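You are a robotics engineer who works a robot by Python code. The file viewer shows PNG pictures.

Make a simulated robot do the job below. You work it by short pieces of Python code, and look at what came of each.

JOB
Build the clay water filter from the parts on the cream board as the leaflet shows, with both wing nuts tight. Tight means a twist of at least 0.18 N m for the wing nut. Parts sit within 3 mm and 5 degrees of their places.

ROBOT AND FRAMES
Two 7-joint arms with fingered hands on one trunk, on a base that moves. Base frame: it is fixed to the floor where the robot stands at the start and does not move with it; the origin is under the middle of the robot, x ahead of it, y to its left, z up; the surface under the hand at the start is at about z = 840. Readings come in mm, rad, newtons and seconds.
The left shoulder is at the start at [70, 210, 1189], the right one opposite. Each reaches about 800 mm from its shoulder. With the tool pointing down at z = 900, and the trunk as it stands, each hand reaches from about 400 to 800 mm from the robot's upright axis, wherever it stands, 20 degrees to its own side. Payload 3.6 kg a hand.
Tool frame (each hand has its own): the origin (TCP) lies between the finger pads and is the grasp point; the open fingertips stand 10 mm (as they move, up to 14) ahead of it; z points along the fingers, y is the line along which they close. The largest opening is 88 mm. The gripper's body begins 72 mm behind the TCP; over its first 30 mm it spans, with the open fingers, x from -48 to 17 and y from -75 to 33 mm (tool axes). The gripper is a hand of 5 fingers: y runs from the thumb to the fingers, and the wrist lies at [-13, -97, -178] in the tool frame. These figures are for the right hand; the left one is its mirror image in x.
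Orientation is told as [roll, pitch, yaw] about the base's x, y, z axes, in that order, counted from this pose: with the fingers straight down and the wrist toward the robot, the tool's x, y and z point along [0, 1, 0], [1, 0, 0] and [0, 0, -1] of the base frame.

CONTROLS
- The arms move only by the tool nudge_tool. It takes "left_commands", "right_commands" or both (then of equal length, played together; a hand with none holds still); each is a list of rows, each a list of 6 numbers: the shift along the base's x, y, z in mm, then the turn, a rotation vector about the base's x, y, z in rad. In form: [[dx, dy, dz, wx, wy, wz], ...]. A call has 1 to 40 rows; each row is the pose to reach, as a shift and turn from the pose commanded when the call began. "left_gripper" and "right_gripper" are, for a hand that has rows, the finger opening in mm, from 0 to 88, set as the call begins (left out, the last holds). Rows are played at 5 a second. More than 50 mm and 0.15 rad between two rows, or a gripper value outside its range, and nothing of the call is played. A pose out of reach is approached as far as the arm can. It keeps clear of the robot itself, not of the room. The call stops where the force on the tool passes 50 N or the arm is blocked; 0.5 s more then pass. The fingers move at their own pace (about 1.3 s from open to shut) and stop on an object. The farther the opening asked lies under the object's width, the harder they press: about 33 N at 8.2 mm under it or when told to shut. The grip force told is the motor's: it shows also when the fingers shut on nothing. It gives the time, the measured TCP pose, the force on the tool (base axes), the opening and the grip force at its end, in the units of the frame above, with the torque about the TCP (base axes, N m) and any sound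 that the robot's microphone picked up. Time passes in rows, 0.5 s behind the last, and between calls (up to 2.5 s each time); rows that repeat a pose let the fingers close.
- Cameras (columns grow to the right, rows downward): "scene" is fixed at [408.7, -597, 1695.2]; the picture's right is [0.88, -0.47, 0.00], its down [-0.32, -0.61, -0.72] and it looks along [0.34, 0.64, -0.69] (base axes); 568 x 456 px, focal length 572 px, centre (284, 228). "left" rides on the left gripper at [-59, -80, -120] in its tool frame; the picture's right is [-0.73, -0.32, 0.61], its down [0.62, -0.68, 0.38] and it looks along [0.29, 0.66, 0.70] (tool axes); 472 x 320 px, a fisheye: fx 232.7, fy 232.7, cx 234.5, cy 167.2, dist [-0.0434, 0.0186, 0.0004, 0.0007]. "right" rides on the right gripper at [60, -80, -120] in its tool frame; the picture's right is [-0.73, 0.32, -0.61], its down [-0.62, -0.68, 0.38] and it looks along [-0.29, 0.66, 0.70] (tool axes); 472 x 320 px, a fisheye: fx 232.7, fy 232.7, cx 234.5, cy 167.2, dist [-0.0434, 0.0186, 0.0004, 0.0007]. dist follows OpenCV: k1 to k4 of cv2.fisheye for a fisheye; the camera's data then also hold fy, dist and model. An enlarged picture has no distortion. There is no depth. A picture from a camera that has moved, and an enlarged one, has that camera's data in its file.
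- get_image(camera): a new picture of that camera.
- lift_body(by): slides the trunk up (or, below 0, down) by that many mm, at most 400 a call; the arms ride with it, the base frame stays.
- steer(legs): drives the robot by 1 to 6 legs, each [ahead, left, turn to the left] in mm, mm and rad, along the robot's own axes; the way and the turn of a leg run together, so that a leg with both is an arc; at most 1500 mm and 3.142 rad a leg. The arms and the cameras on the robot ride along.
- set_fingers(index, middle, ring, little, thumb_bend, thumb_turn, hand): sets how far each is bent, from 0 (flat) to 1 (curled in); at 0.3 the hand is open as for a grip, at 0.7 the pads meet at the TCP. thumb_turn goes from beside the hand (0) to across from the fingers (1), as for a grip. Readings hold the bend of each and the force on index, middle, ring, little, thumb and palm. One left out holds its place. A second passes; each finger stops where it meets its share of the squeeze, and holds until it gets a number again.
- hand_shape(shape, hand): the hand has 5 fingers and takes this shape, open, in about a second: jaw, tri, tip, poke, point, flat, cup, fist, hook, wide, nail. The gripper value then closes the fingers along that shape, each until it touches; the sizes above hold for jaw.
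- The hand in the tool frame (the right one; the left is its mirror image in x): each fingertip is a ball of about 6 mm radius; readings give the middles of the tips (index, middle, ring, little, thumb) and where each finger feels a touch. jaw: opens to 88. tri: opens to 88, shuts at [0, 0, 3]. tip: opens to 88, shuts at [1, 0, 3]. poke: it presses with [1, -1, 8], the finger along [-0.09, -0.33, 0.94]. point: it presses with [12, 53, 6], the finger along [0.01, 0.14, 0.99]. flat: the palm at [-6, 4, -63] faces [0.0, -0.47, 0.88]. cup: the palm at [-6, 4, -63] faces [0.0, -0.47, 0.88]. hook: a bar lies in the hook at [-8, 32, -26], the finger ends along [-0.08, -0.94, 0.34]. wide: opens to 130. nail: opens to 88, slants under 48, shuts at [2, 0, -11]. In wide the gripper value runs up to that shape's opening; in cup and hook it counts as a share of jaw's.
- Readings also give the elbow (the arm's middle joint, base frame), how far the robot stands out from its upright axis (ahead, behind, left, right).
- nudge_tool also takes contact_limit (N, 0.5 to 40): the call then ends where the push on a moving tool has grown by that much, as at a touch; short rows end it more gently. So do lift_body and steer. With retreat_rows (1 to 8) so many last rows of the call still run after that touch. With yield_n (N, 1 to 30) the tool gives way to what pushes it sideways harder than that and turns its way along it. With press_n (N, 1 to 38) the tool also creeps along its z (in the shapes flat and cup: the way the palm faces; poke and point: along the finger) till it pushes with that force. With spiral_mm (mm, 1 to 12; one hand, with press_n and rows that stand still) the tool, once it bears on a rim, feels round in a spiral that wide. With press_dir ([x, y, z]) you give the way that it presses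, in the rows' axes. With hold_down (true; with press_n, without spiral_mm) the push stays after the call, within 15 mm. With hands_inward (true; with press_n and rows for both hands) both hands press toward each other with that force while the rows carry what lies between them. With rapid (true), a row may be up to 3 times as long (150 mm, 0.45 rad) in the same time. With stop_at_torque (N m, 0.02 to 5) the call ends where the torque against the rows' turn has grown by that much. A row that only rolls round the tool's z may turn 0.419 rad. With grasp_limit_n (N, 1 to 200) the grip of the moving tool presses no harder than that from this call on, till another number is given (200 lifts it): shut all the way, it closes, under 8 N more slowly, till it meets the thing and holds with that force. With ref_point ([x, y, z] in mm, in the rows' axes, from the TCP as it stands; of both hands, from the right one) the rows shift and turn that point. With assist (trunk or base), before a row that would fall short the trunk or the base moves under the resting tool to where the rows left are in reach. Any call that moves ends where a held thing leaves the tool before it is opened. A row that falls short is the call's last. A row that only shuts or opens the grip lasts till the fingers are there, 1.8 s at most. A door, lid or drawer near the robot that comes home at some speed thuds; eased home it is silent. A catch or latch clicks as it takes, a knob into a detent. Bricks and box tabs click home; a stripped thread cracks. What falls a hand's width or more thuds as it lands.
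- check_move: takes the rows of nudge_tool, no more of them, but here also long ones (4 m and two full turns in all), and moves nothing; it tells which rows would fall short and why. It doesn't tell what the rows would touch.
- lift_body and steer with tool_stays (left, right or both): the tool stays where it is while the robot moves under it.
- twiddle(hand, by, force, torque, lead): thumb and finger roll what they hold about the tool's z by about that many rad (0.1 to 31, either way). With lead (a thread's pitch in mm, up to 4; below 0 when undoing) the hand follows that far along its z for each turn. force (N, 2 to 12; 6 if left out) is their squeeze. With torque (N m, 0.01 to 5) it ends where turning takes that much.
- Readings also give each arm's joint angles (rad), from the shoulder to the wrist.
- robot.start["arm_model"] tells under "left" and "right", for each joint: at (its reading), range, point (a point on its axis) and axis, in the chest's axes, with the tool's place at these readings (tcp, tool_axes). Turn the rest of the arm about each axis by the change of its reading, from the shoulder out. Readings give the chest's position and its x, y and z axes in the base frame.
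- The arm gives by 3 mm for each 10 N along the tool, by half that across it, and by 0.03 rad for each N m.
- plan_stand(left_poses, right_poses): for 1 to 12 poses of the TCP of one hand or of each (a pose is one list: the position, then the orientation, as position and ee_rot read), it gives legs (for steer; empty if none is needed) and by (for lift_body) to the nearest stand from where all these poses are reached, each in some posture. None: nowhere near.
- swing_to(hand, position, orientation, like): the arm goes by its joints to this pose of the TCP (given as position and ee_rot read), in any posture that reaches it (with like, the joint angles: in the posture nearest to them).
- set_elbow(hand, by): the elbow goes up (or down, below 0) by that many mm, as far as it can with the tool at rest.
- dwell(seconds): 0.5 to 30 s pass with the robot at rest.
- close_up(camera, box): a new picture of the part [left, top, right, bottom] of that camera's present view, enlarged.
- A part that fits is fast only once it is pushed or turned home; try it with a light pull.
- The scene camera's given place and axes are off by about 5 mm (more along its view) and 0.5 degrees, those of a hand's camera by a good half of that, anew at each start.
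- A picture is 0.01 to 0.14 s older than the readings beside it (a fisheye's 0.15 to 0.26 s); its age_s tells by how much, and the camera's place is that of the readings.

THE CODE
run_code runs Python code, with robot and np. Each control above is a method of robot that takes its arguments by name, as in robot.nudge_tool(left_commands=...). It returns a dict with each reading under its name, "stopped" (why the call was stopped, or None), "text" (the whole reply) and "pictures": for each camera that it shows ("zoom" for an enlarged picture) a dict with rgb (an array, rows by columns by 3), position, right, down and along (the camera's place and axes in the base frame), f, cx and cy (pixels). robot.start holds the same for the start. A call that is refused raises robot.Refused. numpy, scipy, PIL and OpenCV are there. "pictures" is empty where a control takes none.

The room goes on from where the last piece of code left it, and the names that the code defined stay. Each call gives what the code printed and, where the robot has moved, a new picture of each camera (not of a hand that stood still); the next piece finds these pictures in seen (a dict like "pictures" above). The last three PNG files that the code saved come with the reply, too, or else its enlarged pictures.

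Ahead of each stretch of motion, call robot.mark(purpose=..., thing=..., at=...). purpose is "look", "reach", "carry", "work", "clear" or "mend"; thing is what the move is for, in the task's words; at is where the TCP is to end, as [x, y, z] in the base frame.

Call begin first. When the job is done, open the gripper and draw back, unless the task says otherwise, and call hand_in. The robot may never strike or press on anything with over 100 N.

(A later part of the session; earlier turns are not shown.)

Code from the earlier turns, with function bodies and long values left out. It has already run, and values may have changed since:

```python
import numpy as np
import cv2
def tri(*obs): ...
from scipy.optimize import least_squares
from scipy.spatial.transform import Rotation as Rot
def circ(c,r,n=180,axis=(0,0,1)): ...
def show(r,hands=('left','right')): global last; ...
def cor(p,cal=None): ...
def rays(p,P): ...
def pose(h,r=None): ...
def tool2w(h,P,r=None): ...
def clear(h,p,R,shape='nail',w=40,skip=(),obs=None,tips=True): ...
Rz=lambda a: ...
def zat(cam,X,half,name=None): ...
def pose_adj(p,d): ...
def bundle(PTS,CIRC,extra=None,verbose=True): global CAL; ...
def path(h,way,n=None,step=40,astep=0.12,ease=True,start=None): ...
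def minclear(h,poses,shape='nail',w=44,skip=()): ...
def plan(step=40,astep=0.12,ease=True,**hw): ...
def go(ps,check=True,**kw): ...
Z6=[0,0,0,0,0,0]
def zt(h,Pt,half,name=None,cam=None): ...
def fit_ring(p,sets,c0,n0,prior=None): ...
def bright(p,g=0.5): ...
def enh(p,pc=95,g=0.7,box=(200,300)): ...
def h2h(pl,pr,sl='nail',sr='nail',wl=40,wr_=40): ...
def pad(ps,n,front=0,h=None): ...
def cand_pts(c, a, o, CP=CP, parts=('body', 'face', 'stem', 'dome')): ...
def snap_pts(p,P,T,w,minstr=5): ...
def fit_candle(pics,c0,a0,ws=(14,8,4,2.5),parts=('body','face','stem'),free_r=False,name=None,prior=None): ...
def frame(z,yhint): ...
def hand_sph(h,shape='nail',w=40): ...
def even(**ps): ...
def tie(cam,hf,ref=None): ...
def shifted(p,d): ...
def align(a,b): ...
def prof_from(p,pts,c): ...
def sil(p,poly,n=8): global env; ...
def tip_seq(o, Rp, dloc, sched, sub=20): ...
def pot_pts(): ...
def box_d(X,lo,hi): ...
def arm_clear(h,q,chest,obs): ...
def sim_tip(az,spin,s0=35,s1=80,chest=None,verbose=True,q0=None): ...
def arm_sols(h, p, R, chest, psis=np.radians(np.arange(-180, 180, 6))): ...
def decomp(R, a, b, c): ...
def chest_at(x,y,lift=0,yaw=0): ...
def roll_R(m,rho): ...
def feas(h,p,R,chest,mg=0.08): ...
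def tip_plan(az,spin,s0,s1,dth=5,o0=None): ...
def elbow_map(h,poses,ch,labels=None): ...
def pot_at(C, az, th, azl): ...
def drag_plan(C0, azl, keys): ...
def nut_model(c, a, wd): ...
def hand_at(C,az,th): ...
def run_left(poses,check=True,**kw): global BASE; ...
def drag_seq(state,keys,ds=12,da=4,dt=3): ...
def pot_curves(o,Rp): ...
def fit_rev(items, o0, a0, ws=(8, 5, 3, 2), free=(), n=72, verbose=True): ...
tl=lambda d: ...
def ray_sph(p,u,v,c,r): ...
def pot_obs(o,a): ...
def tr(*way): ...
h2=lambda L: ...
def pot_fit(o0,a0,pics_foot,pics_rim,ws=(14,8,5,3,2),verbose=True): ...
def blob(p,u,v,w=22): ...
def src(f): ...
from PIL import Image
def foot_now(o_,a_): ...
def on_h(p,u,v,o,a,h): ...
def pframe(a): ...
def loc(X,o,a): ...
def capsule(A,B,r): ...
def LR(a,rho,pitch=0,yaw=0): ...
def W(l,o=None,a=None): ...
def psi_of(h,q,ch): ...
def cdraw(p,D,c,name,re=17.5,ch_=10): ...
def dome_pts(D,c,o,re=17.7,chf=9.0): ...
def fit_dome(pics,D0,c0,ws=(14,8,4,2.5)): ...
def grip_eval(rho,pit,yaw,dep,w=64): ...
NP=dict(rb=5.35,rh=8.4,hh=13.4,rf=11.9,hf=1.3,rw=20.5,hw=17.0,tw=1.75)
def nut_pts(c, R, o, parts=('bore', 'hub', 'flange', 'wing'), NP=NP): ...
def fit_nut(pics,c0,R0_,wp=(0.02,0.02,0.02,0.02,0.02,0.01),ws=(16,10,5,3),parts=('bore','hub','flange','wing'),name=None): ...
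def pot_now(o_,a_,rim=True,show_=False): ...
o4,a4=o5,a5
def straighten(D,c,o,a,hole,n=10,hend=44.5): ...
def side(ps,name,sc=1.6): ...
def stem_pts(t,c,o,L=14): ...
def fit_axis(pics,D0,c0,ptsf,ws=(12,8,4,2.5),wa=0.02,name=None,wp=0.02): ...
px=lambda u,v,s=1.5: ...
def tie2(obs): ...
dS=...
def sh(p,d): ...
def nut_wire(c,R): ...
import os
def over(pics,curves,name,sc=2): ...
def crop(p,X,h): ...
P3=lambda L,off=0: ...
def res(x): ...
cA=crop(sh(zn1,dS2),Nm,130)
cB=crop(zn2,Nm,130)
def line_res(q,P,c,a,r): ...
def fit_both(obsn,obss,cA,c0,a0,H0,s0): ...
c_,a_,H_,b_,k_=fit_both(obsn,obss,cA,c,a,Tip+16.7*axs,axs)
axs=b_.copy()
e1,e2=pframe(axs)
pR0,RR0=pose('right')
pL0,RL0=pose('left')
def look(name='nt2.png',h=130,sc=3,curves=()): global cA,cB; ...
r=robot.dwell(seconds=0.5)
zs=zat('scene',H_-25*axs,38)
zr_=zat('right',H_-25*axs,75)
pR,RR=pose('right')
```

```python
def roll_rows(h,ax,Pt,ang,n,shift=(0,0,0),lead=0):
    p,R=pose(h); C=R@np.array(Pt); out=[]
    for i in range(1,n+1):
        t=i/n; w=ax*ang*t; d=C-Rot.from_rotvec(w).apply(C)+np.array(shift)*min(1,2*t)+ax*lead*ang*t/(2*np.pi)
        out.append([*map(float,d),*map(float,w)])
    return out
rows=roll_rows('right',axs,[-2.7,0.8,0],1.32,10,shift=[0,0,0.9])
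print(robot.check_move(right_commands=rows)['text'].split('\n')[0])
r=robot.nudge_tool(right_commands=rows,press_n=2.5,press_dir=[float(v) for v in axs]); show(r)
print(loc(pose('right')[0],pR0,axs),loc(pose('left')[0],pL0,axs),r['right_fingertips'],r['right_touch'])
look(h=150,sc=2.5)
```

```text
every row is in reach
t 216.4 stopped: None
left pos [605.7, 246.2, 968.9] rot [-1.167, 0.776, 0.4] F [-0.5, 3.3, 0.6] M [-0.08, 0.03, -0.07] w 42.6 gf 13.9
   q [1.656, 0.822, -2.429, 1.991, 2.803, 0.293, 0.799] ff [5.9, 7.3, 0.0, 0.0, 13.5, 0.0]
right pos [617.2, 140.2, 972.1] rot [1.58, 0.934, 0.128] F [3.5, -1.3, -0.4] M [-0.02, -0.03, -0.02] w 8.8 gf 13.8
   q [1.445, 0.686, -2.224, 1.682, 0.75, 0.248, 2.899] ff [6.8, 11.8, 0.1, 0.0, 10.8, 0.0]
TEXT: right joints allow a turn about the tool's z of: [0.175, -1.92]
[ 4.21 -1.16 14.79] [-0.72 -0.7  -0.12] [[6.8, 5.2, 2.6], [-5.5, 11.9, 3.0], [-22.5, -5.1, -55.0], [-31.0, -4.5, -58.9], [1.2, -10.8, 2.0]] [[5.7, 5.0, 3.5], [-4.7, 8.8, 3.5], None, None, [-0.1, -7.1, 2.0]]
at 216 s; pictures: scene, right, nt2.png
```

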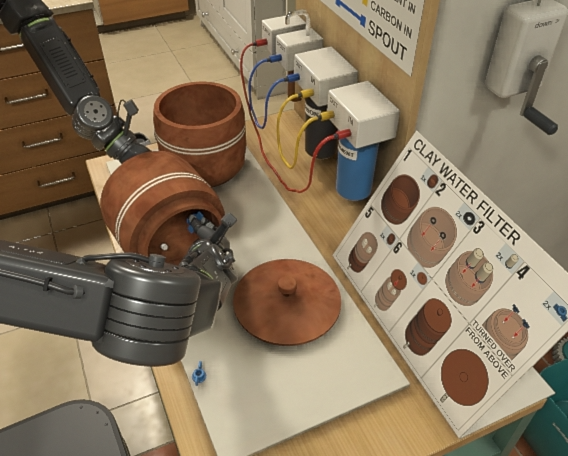

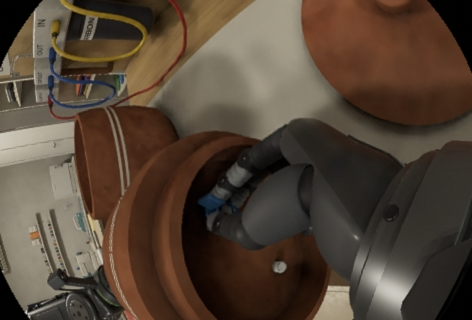

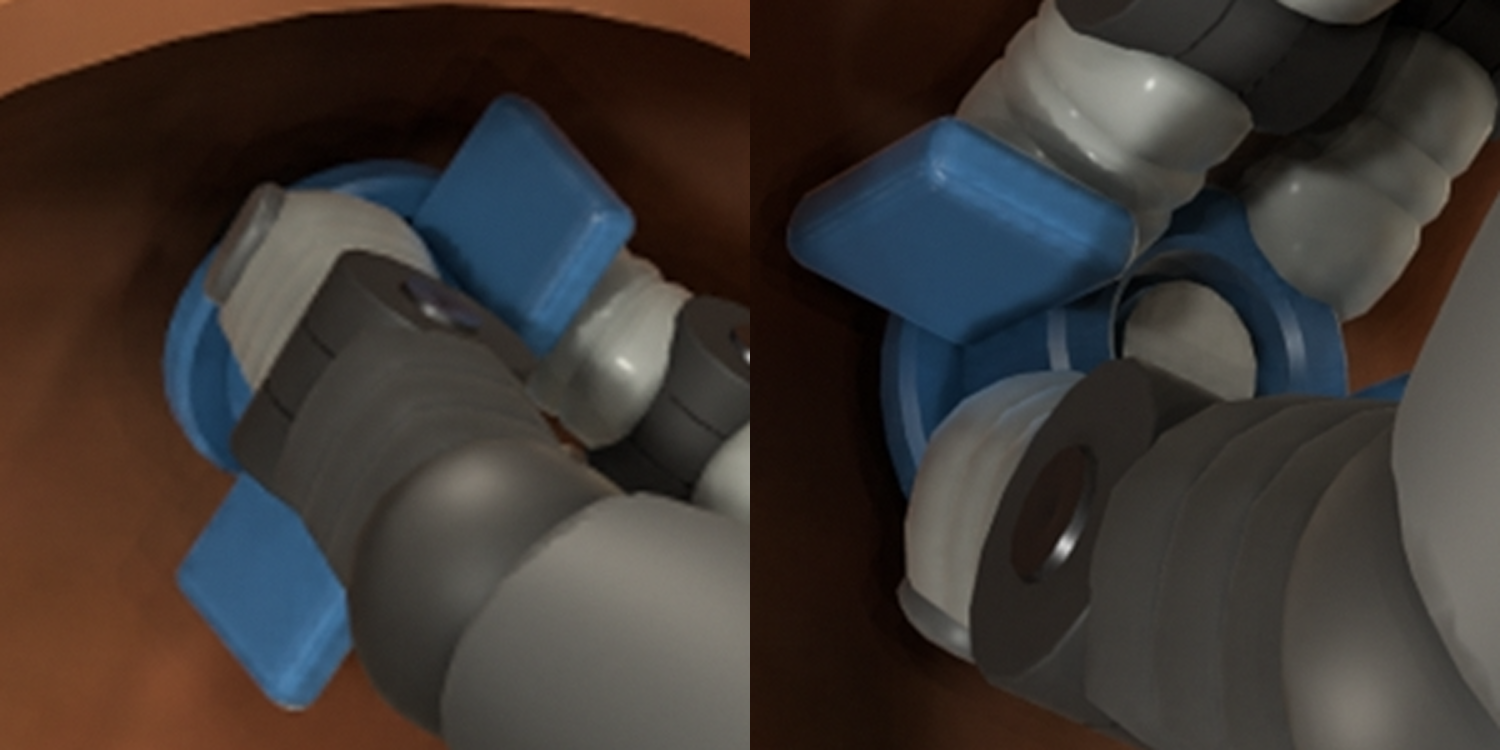

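```python
robot.mark(purpose='work',thing='light pull on the wing nut',at=[618,136,972])
rows=[[*map(float,1.3*e1-s_*axs),0,0,0] for s_ in (1.5,2.5,3.5)]
r=robot.nudge_tool(right_commands=rows); show(r)
r=robot.dwell(seconds=0.5); last=r
print(r['left_mean force'],r['right_mean force'],loc(pose('right')[0],pR0,axs),loc(pose('left')[0],pL0,axs),r['right_fingertips'],r['right_finger forces'])
look(h=150,sc=2.5)
```

```text
t 217.4 stopped: None
left pos [605.5, 246.3, 969.1] rot [-1.168, 0.777, 0.4] F [-0.6, 1.4, 0.4] M [-0.1, -0.02, -0.09] w 42.9 gf 13.9
   q [1.655, 0.819, -2.429, 1.991, 2.805, 0.293, 0.799] ff [6.9, 7.0, 0.0, 0.0, 13.6, 0.0]
right pos [618.0, 140.1, 972.2] rot [1.579, 0.933, 0.131] F [0.7, 1.8, 0.3] M [0.0, 0.0, -0.02] w 8.7 gf 13.8
   q [1.452, 0.681, -2.236, 1.676, 0.749, 0.26, 2.904] ff [4.0, 11.5, 0.0, 0.1, 10.4, 0.0]
TEXT: right joints allow a turn about the tool's z of: [0.175, -1.92]
[-0.28, 1.4, 0.87] [0.48, 2.7, -0.67] [ 4.96 -1.05 14.4 ] [-1.03 -0.6  -0.18] [[7.3, 5.6, 3.0], [-6.3, 13.2, 3.3], [-22.5, -5.1, -55.0], [-31.0, -4.5, -58.9], [1.1, -9.9, 1.4]] [3.8, 12.0, 0.0, 0.1, 10.3, 0.0]
at 218 s; pictures: scene, nt2.png
```

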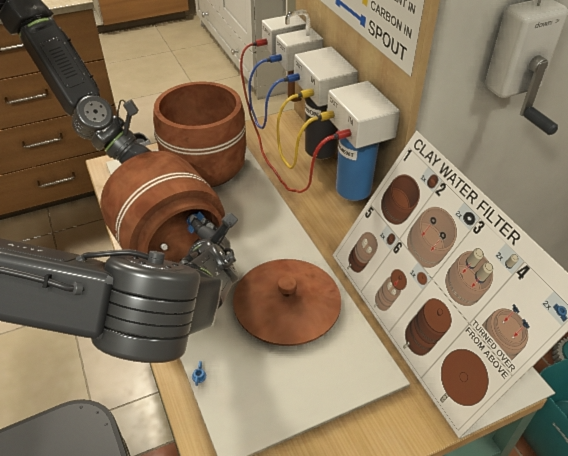

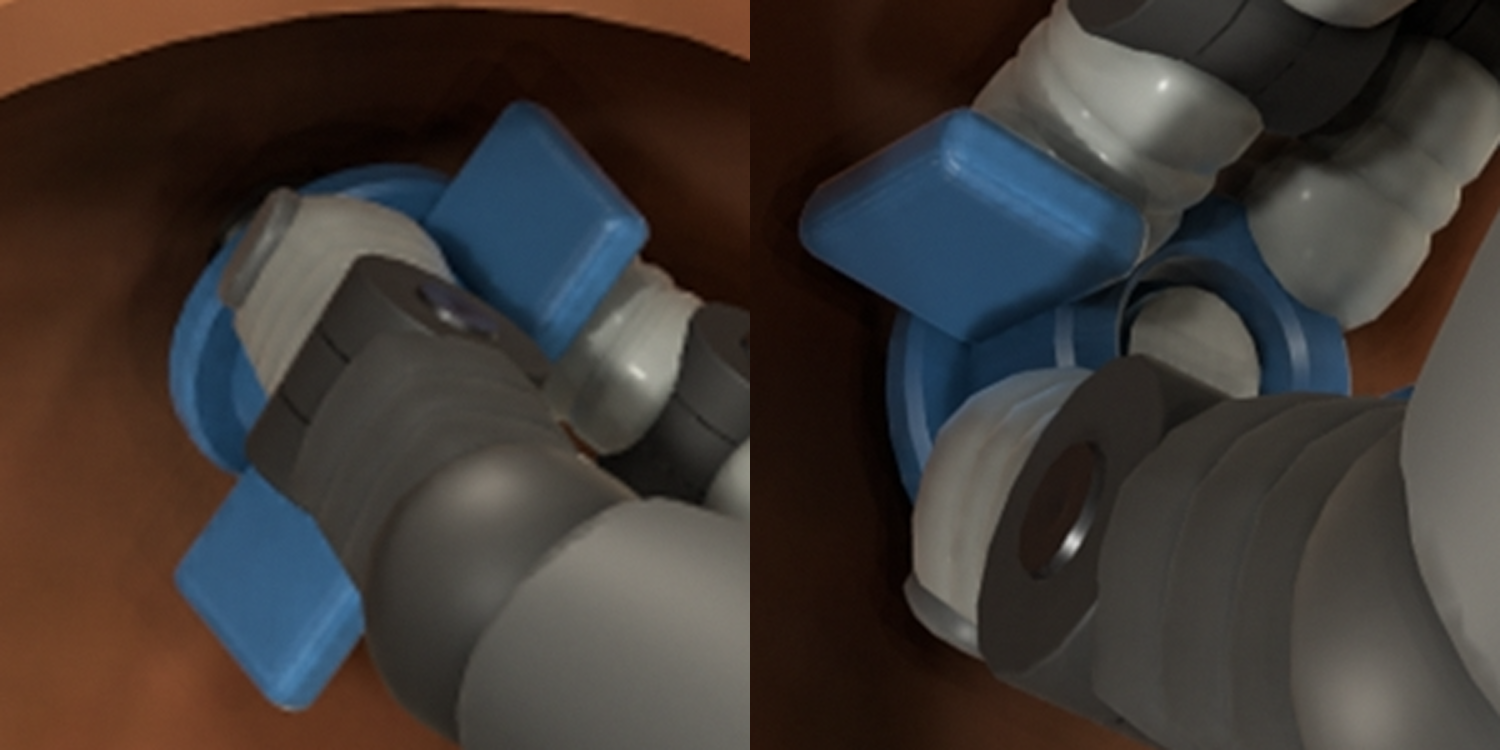

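```python
pR,RR=pose('right'); NUT_p=pR+RR@np.array([-2.7,0.8,11.3])+1.0*axs
robot.mark(purpose='clear',thing='wing nut',at=[float(v) for v in (pR-28*axs).round()])
r=robot.nudge_tool(left_commands=[Z6],right_commands=[[*map(float,1.5*axs),0,0,0]],left_gripper=0,right_gripper=24,grasp_limit_n=26); show(r)
pR,RR=pose('right')
Rp=roll_R(axs,85)
PR=path('right',[(pR-17*axs,RR),(pR-30*axs,Rp)],step=12,astep=0.16)
r=go({'right':PR})
r=robot.hand_shape(shape='poke',hand='right'); show(r); print(r['right_fingertips'],r['left_fingertips'],r['right_bend'])
look(h=200,sc=2)
```

```text
t 218.9 stopped: None
left pos [605.2, 246.0, 969.4] rot [-1.172, 0.777, 0.397] F [-1.1, 2.1, 1.3] M [-0.19, -0.01, -0.11] w 37.5 gf 25.8
   q [1.651, 0.824, -2.424, 1.99, 2.8, 0.288, 0.799] ff [11.6, 13.3, 0.0, 0.0, 27.1, 0.0]
right pos [618.4, 139.6, 971.0] rot [1.581, 0.933, 0.131] F [-0.2, 0.1, -0.6] M [0.01, 0.01, -0.02] w 19.7 gf 0.0
   q [1.449, 0.679, -2.234, 1.672, 0.749, 0.26, 2.904] ff [0.0, 0.0, 0.1, 0.1, 0.0, 0.0]
TEXT: left joints allow a turn about the tool's z of: [2.443, -0.175] | right joints allow a turn about the tool's z of: [0.175, -1.92]
t 221.4 stopped: None
right pos [621.8, 108.6, 971.6] rot [1.583, 0.087, 0.124] F [0.2, -0.5, -0.6] M [0.04, -0.04, -0.02] w 25.9 gf 0.0
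   q [0.81, 0.801, -1.553, 1.529, 0.648, 0.513, 1.96] ff [0.0, 0.1, 0.0, 0.0, 0.1, 0.0]
TEXT: right joints allow a turn about the tool's z of: [0.873, -1.047]
t 223.0 stopped: None
left pos [605.9, 245.8, 970.0] rot [-1.172, 0.777, 0.397] F [-1.9, 2.2, 0.3] M [-0.21, -0.02, -0.12] w 37.3 gf 25.8
   q [1.651, 0.824, -2.424, 1.988, 2.798, 0.286, 0.801] ff [11.7, 13.2, 0.0, 0.1, 26.9, 0.0]
right pos [622.1, 108.1, 972.1] rot [1.583, 0.087, 0.124] F [0.2, 0.6, 1.1] M [0.01, 0.0, 0.01] w 0.0 gf 0.1
   q [0.812, 0.801, -1.555, 1.529, 0.648, 0.513, 1.962] ff [0.0, 0.1, 0.0, 0.0, 0.1, 0.0]
[[1.8, 1.1, 2.8], [-8.4, -3.1, -35.4], [-21.1, -6.0, -42.6], [-32.2, -6.7, -46.2], [11.0, 2.4, -30.2]] [[-7.7, 25.3, 3.8], [8.2, 27.6, 4.8], [21.3, -4.3, -54.6], [31.4, -4.5, -58.1], [0.1, -31.0, 2.1]] [0.7, 0.9, 0.93, 0.91, 1.0, 0.9]
at 223 s; pictures: scene, right, left, nt2.png
```

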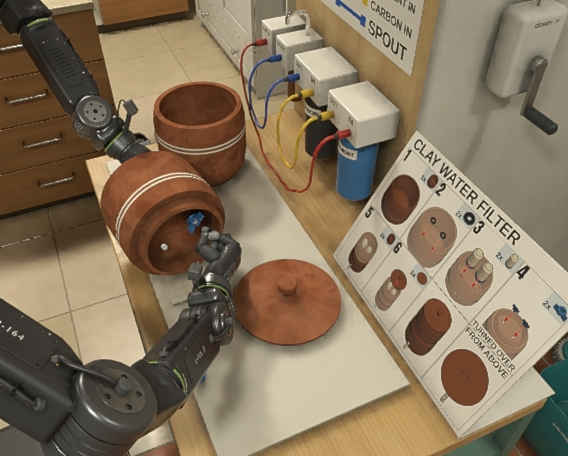

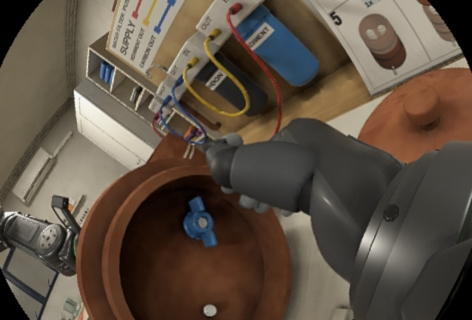

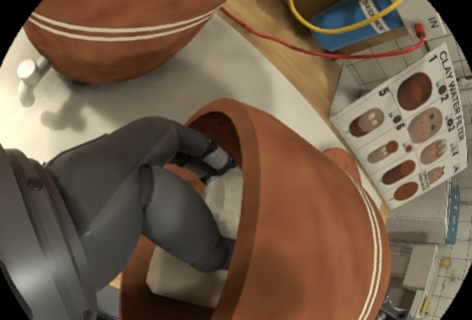

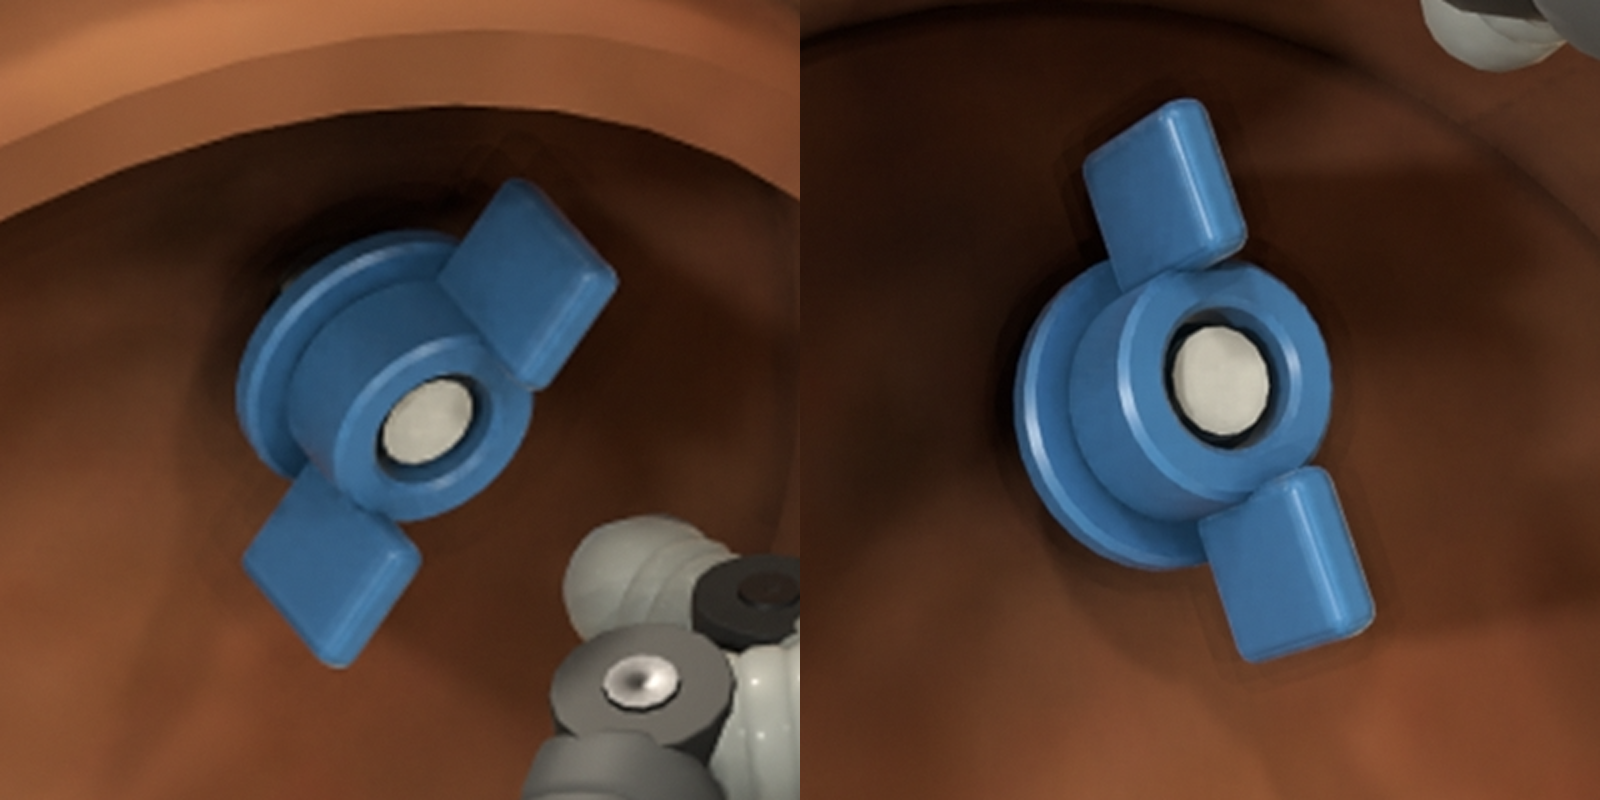

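```python
from skimage import measure as _m
```

```text
Traceback (most recent call last):
  File "code176", line 1, in <module>
    from skimage import measure as _m
ModuleNotFoundError: No module named 'skimage'
at 223 s; pictures: none, as the robot has not moved
```

```python
NG=np.array([11.8,2.4,8.2,12.1,7.0,18.0,3.5,18.3,1.7])  # rf hf rh hh ri rw w0 w1 t
def nut_sdf(X,g):
    rf,hf,rh,hh,ri,rw,w0,w1,t=g; r=np.hypot(X[...,0],X[...,1]); z=X[...,2]
    def rb(q,e): q=[k+e for k in q]; return np.sqrt(sum(np.maximum(k,0)**2 for k in q))+np.minimum(np.maximum.reduce(q),0)-e
    return np.minimum.reduce([rb([r-rf,np.abs(z-hf/2)-hf/2],0.5),rb([r-rh,np.abs(z-hh/2)-hh/2],0.5),rb([np.abs(np.abs(X[...,0])-(ri+rw)/2)-(rw-ri)/2,np.abs(X[...,1])-t,np.abs(z-(w0+w1)/2)-(w1-w0)/2],1.2)])
def nut_contour(p,step=5):
    im=cv2.resize(np.asarray(p['rgb']).astype(np.float32),None,fx=2,fy=2,interpolation=cv2.INTER_CUBIC); im=cv2.GaussianBlur(im,(0,0),1.0)
    m=((im[...,2]-im[...,0])>12).astype(np.uint8); m=cv2.morphologyEx(m,cv2.MORPH_OPEN,np.ones((3,3)))
    brown=((im[...,0]>1.45*im[...,1])|((im.sum(2)<70)&(im[...,0]>=im[...,2]))).astype(np.uint8); near=cv2.blur(brown.astype(np.float32),(15,15))
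    cs,_=cv2.findContours(m,cv2.RETR_EXTERNAL,cv2.CHAIN_APPROX_NONE); P=[c[:,0] for c in cs if len(c)>80]
    if not P: return np.zeros((0,2))
    P=np.concatenate(P)[::step]; H,W_=m.shape; ok=(near[P[:,1],P[:,0]]>0.25)&(P[:,0]>2)&(P[:,1]>2)&(P[:,0]<W_-3)&(P[:,1]<H-3)
    return (P[ok]+.5)/2-.5
def fit_nut2(pics,c0,R0_,free=False,wt=0.05,name=None,ws=0.05):
    Q=[cor(p) for p in pics]; P=[nut_contour(p) for p in pics]; D=[rays(q,u)[1] for q,u in zip(Q,P)]; ss=np.arange(-24,24.1,0.6)
    f=lambda x:(c0+R0_@x[:3],R0_@Rot.from_rotvec(x[3:6]/20).as_matrix()); nS=dS/np.linalg.norm(dS)
    def res(x):
        c,R=f(x); g=x[7:] if free else NG; out=[]
        for q,d in zip(Q,D):
            o=np.array(q['position'])+(x[6]*nS if q['cam']=='scene' and len(pics)>1 else 0); t0=d@(c+9*R[:,2]-o)
            X=((o-c)+d[:,None]*(t0[:,None,None]+ss[None,:,None]))@R; out.append(nut_sdf(X,g).min(1)+0.08)
        return np.concatenate(out+[x[3:5]*wt,[x[6]*0.05],x[:3]*ws]+([(x[7:]-NG)*0.1] if free else []))
    s=least_squares(res,np.r_[np.zeros(7),NG] if free else np.zeros(7),loss='cauchy',f_scale=1.0,diff_step=None,max_nfev=30)
    s=least_squares(res,s.x,loss='cauchy',f_scale=0.2,max_nfev=30); c,R=f(s.x)
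    print('nut: inliers',int((np.abs(s.fun)<0.25).sum()),'of',len(s.fun),'x',s.x.round(2))
    pics2=[shifted(p,s.x[6]*nS) if p['cam']=='scene' and len(pics)>1 else p for p in pics]
    if name:
        g=s.x[7:] if free else NG; NP.update(rf=g[0],ri=g[4],rw=g[5],w0=g[6],hw=g[7]); w=nut_wire(c,R)
        over(pics2,[circ(c+g[3]*R[:,2],g[2],50,R[:,2]),circ(c,g[0],50,R[:,2]),w[-1]],name,2)
    return c,R,s.x,pics2
def nutR(ax,ang):
    # nut frame: z = toward the wings (-ax); wing at angle ang (deg) from +ex toward up
    e1,e2=pframe(ax); wd=np.cos(np.radians(ang))*e1+np.sin(np.radians(ang))*e2; return np.stack([wd,np.cross(-ax,wd),-ax],1)
def wing_ang(R,ax):
    e1,e2=pframe(ax); return np.degrees(np.arctan2(R[:,0]@e2,R[:,0]@e1))%180
cN,RN,x_,pp=fit_nut2([cA,cB],H_-6*axs,nutR(axs,45),free=True,name='nt2.png'); NG=x_[7:].copy()
print(cN,(-RN[:,2]).round(3),wing_ang(RN,axs),loc(cN,H_,axs))
```

```text
nut: inliers 346 of 346 x [ 0.75  0.51  0.13 -0.35  0.45 -0.28  0.16 11.92  3.15  8.83 12.01  8.11 19.77  3.2  17.8   2.03]
[616.21 151.33 969.63] [-0.12  0.99 -0.02] 44.174852670760515 [ 0.17  0.89 -6.13]
at 223 s; pictures: nt2.png
```

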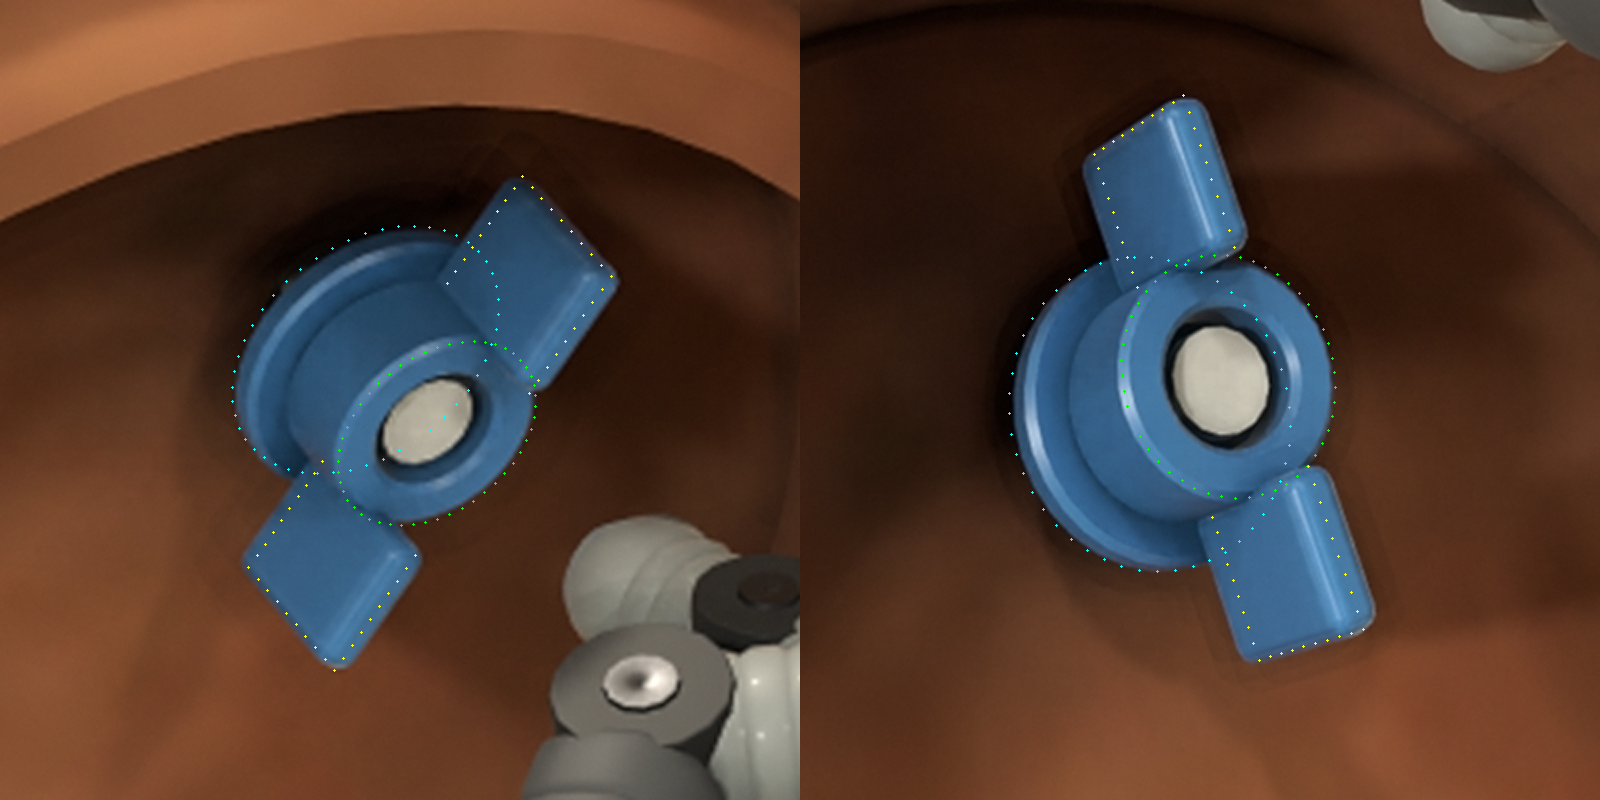

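```python
pR,RR=pose('right'); Bt=np.array([1.8,1.1,2.8]); B=pR+RR@Bt
z1=shifted(sh(zat('scene',B,20),dS),x_[6]*dS/np.linalg.norm(dS)); z2=zat('right',B,40)
def sph_out(p,c,r):
    q=cor(p); return circ(c,r,40,c-q['position'])
ims=[]
for p in (z1,z2):
    cp=crop(p,B,110); over([cp],[sph_out(cp,B,6),sph_out(cp,B,5)],'b%d.png'%len(ims),3); ims.append(np.array(Image.open('b%d.png'%len(ims))))
side(ims,'ball.png',1); os.remove('b0.png'); os.remove('b1.png')
print(B,loc(B,cN,axs))
```

```text
[623.   111.01 973.83] [  1.91   4.63 -40.79]
at 223 s; pictures: ball.png
```

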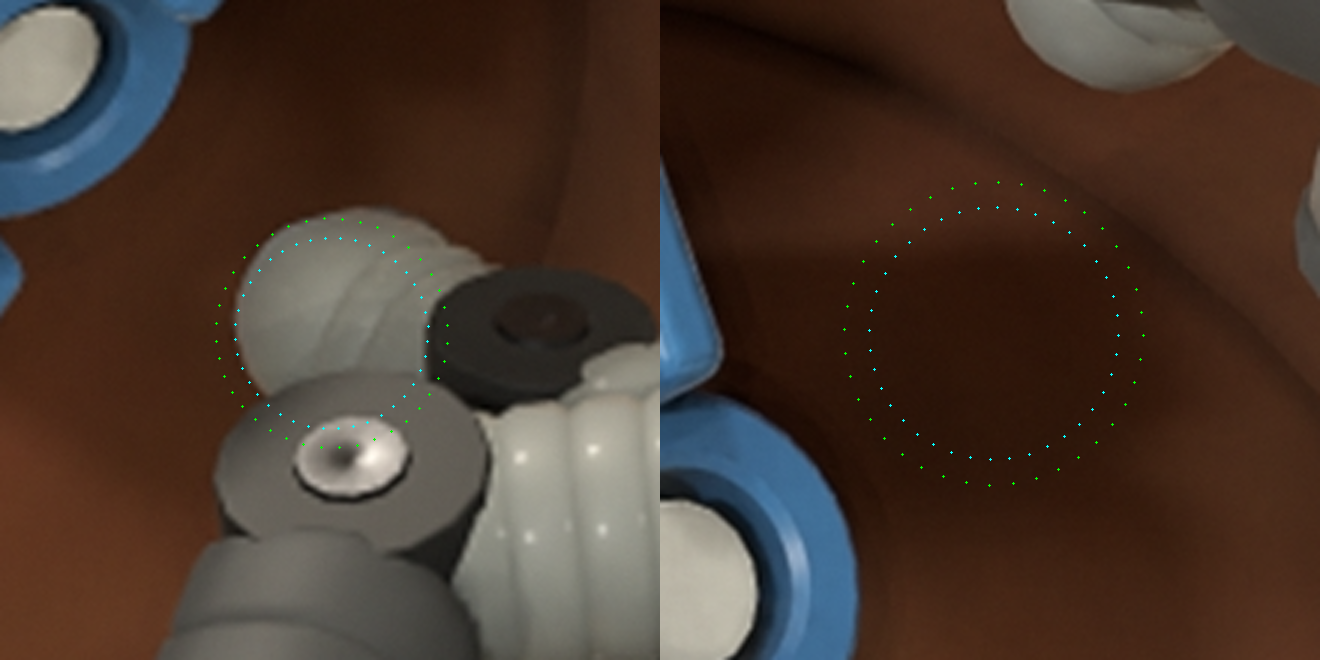

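```python
r=robot.dwell(seconds=0.5); last=r; print(r['right_fingertips'],r['right_bend'],r['right_position'])
pR,RR=pose('right'); T5=tool2w('right',np.array(r['right_fingertips']))
z1=sh(zat('scene',pR-20*axs,36),dS); z2=zat('right',pR-15*axs,85)
ims=[]
for p in (z1,z2):
    over([p],[sph_out(p,t,6) for t in T5],'b0.png',1.6); ims.append(np.array(Image.open('b0.png')))
side(ims,'ball.png',1)
```

```text
[[1.8, 1.1, 2.8], [-7.5, -3.2, -40.6], [-20.4, -6.0, -45.8], [-32.3, -7.3, -51.0], [7.2, -2.8, -33.4]] [0.71, 0.93, 0.95, 0.96, 1.0, 0.98] [622.2, 108.1, 972.1]
at 224 s; pictures: scene, b0.png, ball.png
```

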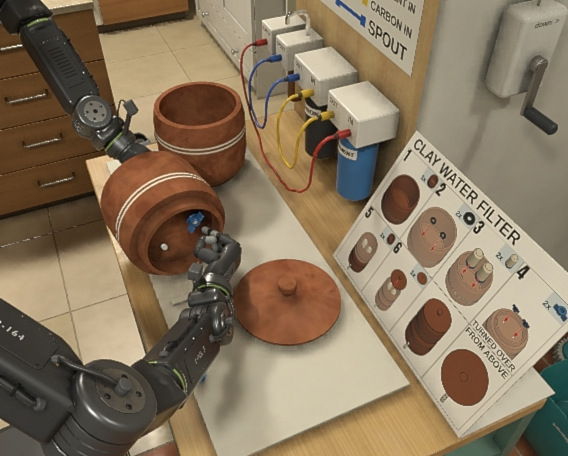

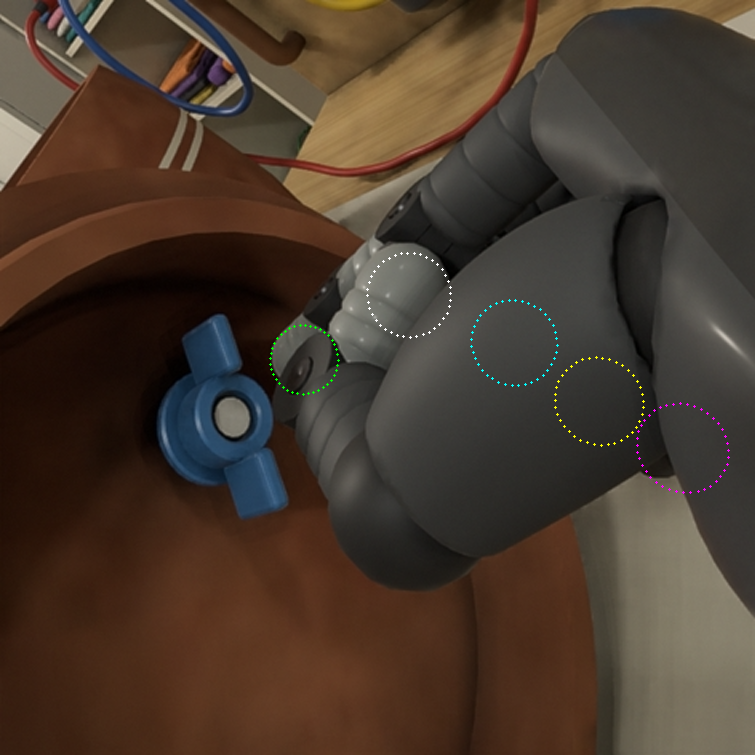

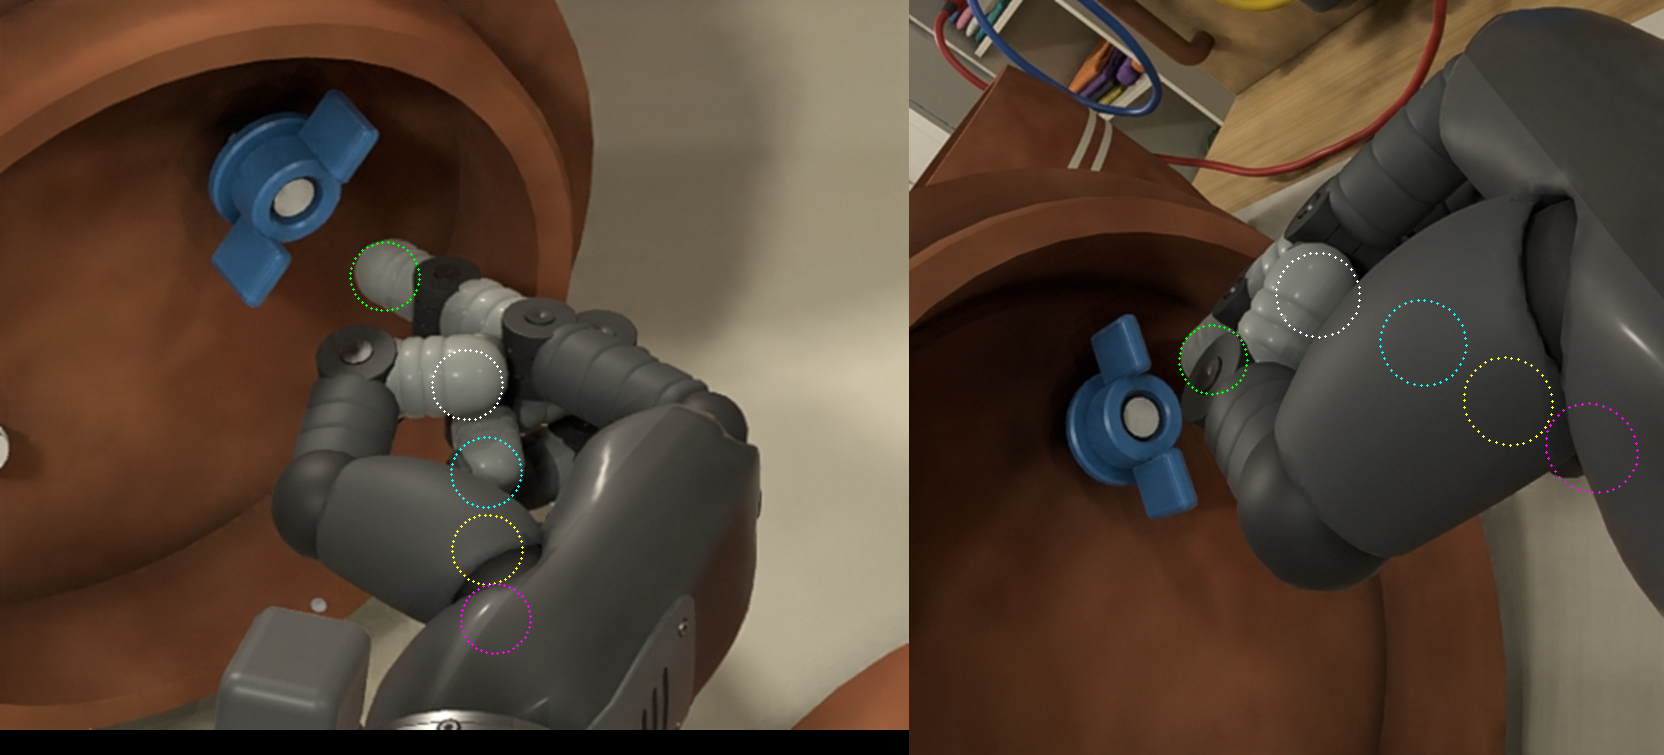

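```python
p16=lambda u,v:((u+.5)/1.6-.5,(v+.5)/1.6-.5)
for k,(a_,b_) in dict(DIP=((445,274),(1231,300)),PIP=((540,317),(1308,208)),IP=((357,352),(1210,370)),ball=((388,274),(1215,357))).items():
    X,e_=tri((cor(z1),*p16(*a_)),(cor(z2),*p16(b_[0]-909,b_[1]))); print(k,RR.T@(X-pR),e_)
o5,a5=pot_now(o4,a4,rim=False); print(o5,a5.round(3),loc(cN,o5,a5))
look(h=200,sc=2)
cN,RN,x_,pp=fit_nut2([cA,cB],cN,RN); print(cN,wing_ang(RN,axs))
```

```text
DIP [ 7.26  7.32 -6.7 ] [0.54, 0.54]
PIP [ 11.58  14.05 -28.75] [0.18, 0.18]
IP [ 13.27 -17.76 -23.01] [0.47, 0.47]
ball [1.27 2.18 3.5 ] [0.0, 0.0]
rh [[72.4, 0.0], [78.7, 0.0], [96.5, 20.7]] [(0, 59, 0.54), (1, 52, 0.16), (2, 60, 0.25)]
[586.49 129.06 947.02] [-0.12  0.99 -0.  ] [32.08 22.63 18.7 ]
nut: inliers 330 of 330 x [ 0.05  0.16  0.12 -0.03  0.01  0.    0.11]
[616.15 151.2  969.78] 44.184185726879754
at 224 s; pictures: nt2.png
```

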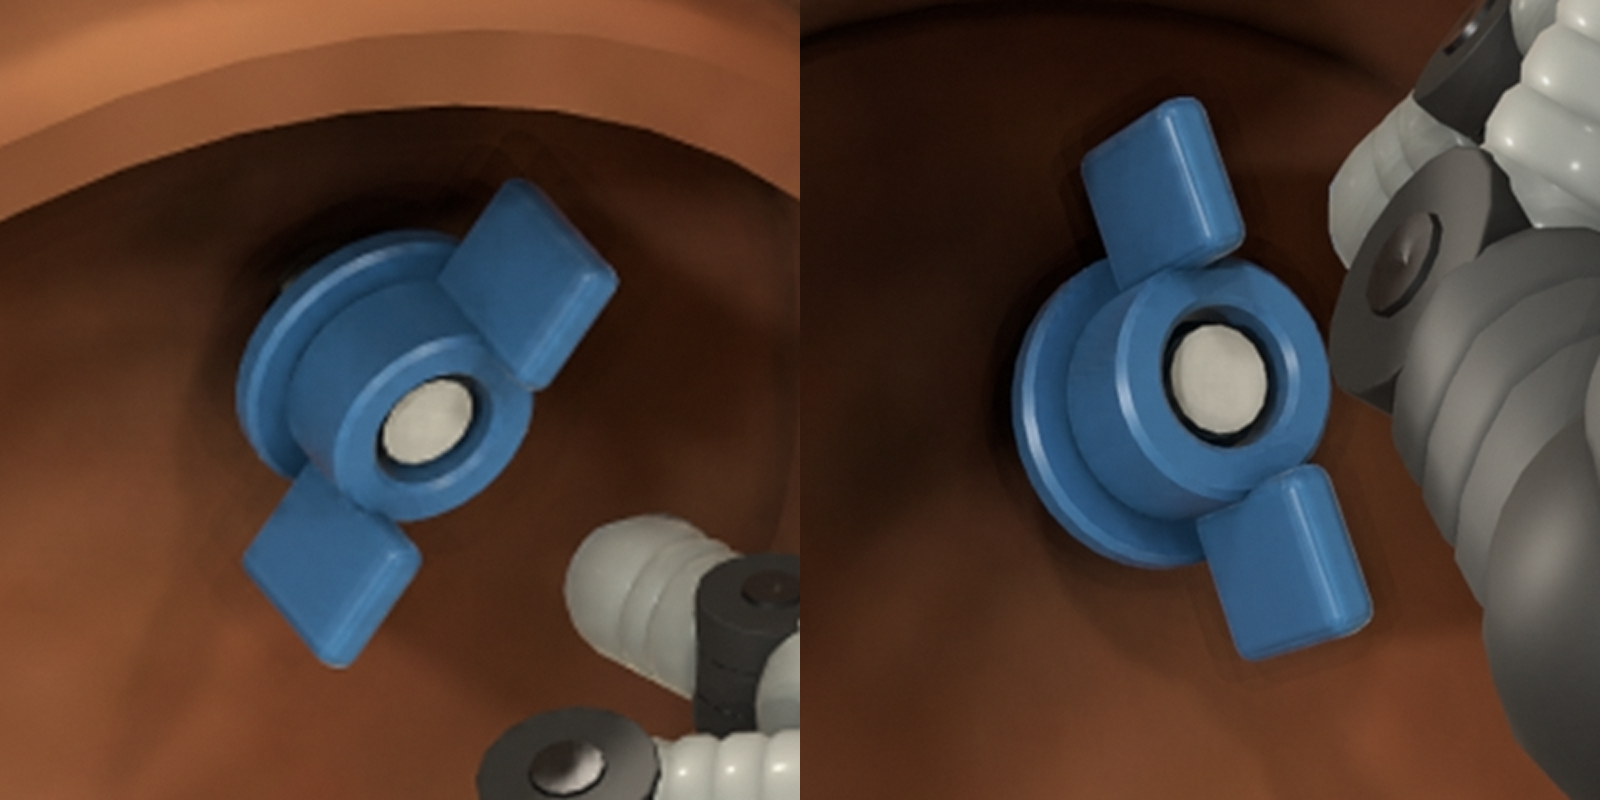

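```python
Bt=np.array([1.4,1.9,3.3]); axs=(axs-RN[:,2]); axs/=np.linalg.norm(axs); e1,e2=pframe(axs)
Rc=Rz(-6)@pose('right')[1]
def cpt(c,phi,ht,r=16.0): return c-ht*axs+r*(np.cos(np.radians(phi))*e1+np.sin(np.radians(phi))*e2)
def cpose(c,phi,ht,r=16.0): return (cpt(c,phi,ht,r)-Rc@Bt,Rc)
PR=[(0.5*(pR+cpose(cN,140,28)[0]),Rz(-3)@RR),cpose(cN,140,28),cpose(cN,128,21),cpose(cN,116,14),cpose(cN,100,10.6)]
phis=np.arange(100-20,74-360-1,-20.); PR+=[cpose(cN,f,10.6-1.5*max(0,74-f)/360) for f in phis]; print(len(PR),phis[-1])
robot.mark(purpose='work',thing='wing nut on the far candle',at=[float(v) for v in PR[-1][0].round()])
r=go({'right':PR},contact_limit=5); print(PR[-1][0],r['right_fingertips'][0],r['right_touch'],r['left_contact_force'])
look(h=200,sc=2)
```

```text
24 -280.0
t 230.0 stopped: None
right pos [615.5, 140.0, 984.5] rot [1.582, 0.085, 0.018] F [-2.8, -0.3, 1.2] M [0.01, 0.01, 0.0] w 0.0 gf 0.1
   q [0.609, 0.763, -1.297, 1.669, 0.81, 0.297, 1.676] ff [2.1, 0.0, 0.1, 0.0, 0.1, 0.0]
TEXT: right joints allow a turn about the tool's z of: [0.698, -1.222]
[618.06 139.22 984.3 ] [2.1, -2.7, 1.4] [[2.2, 6.2, -4.0], None, None, None, None] [-0.2, 2.5, -0.1]
at 230 s; pictures: scene, right, nt2.png
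```

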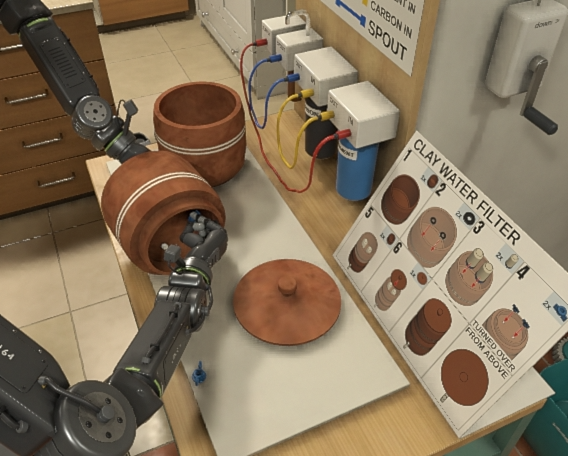

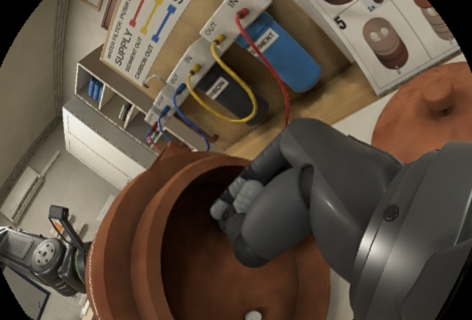

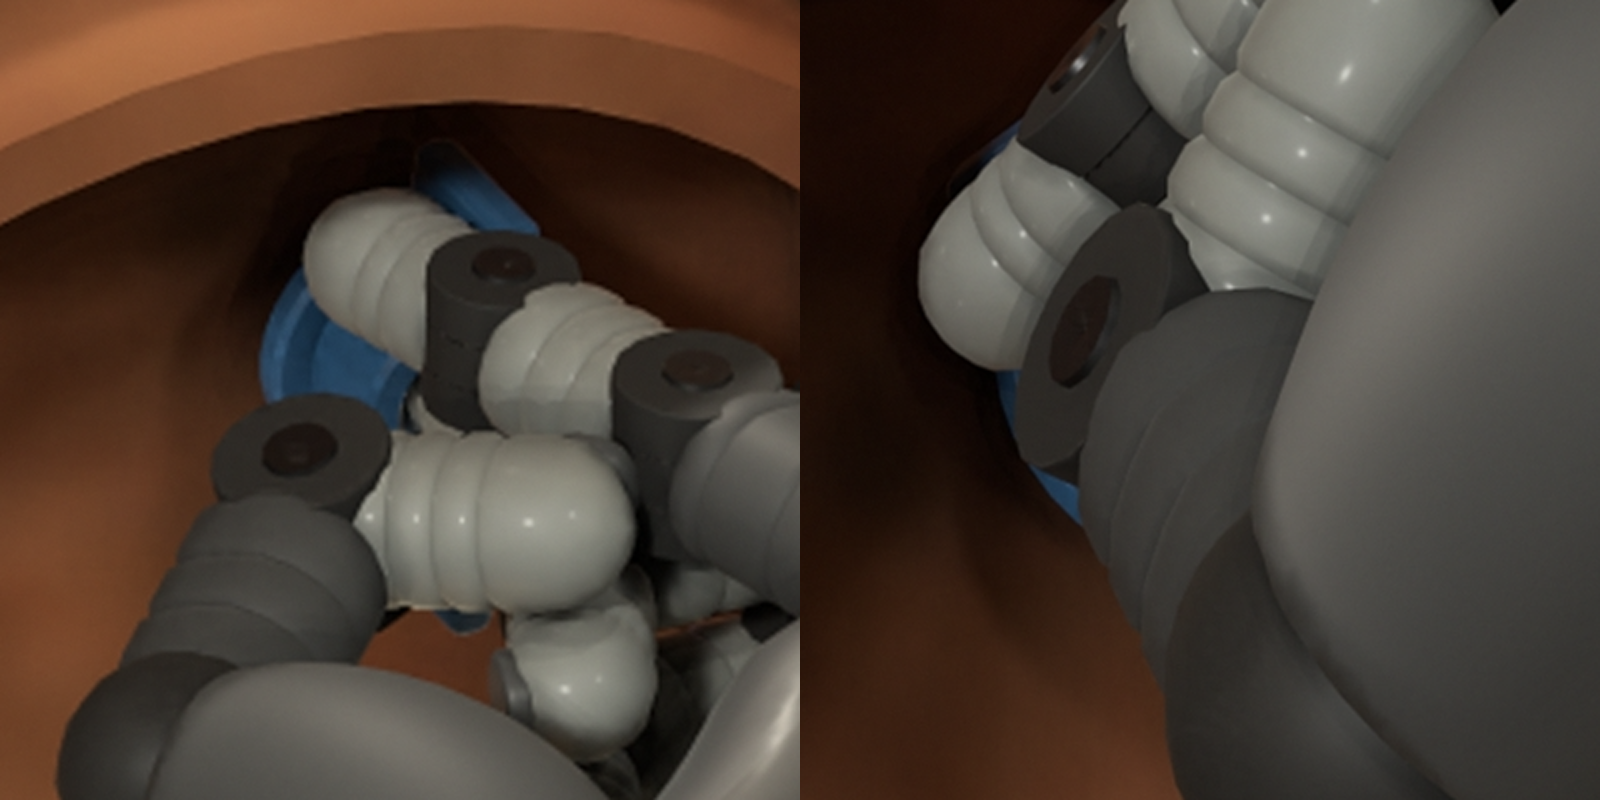

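```python
def circle_rows(f0,f1,df=20.,lead=1.5,r=16.0):
    ph=np.arange(f0-df,f1-0.1,-df); u=lambda f:r*(np.cos(np.radians(f))*e1+np.sin(np.radians(f))*e2)
    return [[*map(float,u(f)-u(f0)+axs*lead*(f0-f)/360),0,0,0] for f in ph],ph
rows,ph=circle_rows(-280,-280-780); print(len(rows))
pS=pose('right')[0]
r=robot.nudge_tool(right_commands=rows,contact_limit=8); show(r)
B=tool2w('right',Bt)[0]; L=loc(B,cN,axs); print(L,np.degrees(np.arctan2(L[1],L[0])),r['right_fingertips'][0],r['right_touch'][0])
look(h=200,sc=2)
```

```text
39
t 235.3 stopped: stopped in row 22 (right hand): the force on the tool changed by as much as was asked; the commanded pose now lies on the row's line, as far along as the tool got
left pos [610.0, 248.9, 967.3] rot [-1.148, 0.776, 0.437] F [3.2, 1.9, -2.1] M [0.22, 0.12, 0.31] w 36.7 gf 25.3
   q [1.67, 0.805, -2.449, 1.99, 2.829, 0.314, 0.803] ff [13.9, 16.1, 0.0, 0.0, 23.7, 0.0]
right pos [625.4, 142.7, 983.2] rot [1.585, 0.087, 0.018] F [-4.5, -1.0, 1.7] M [-0.01, -0.01, 0.02] w 0.0 gf 0.1
   q [0.641, 0.745, -1.323, 1.634, 0.805, 0.311, 1.702] ff [5.2, 0.1, 0.0, 0.1, 0.0, 0.1]
TEXT: right joints allow a turn about the tool's z of: [1.047, -1.222] | stopped in row 22 (right hand): the force on the tool changed by as much as was asked; the commanded pose now lies on the row's line, as far along as the tool got
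[10.49 14.67 -6.57] 54.42733139068121 [2.8, -5.2, 0.3] [-0.6, -0.4, -0.8]
at 235 s; pictures: scene, right, left, nt2.png
```

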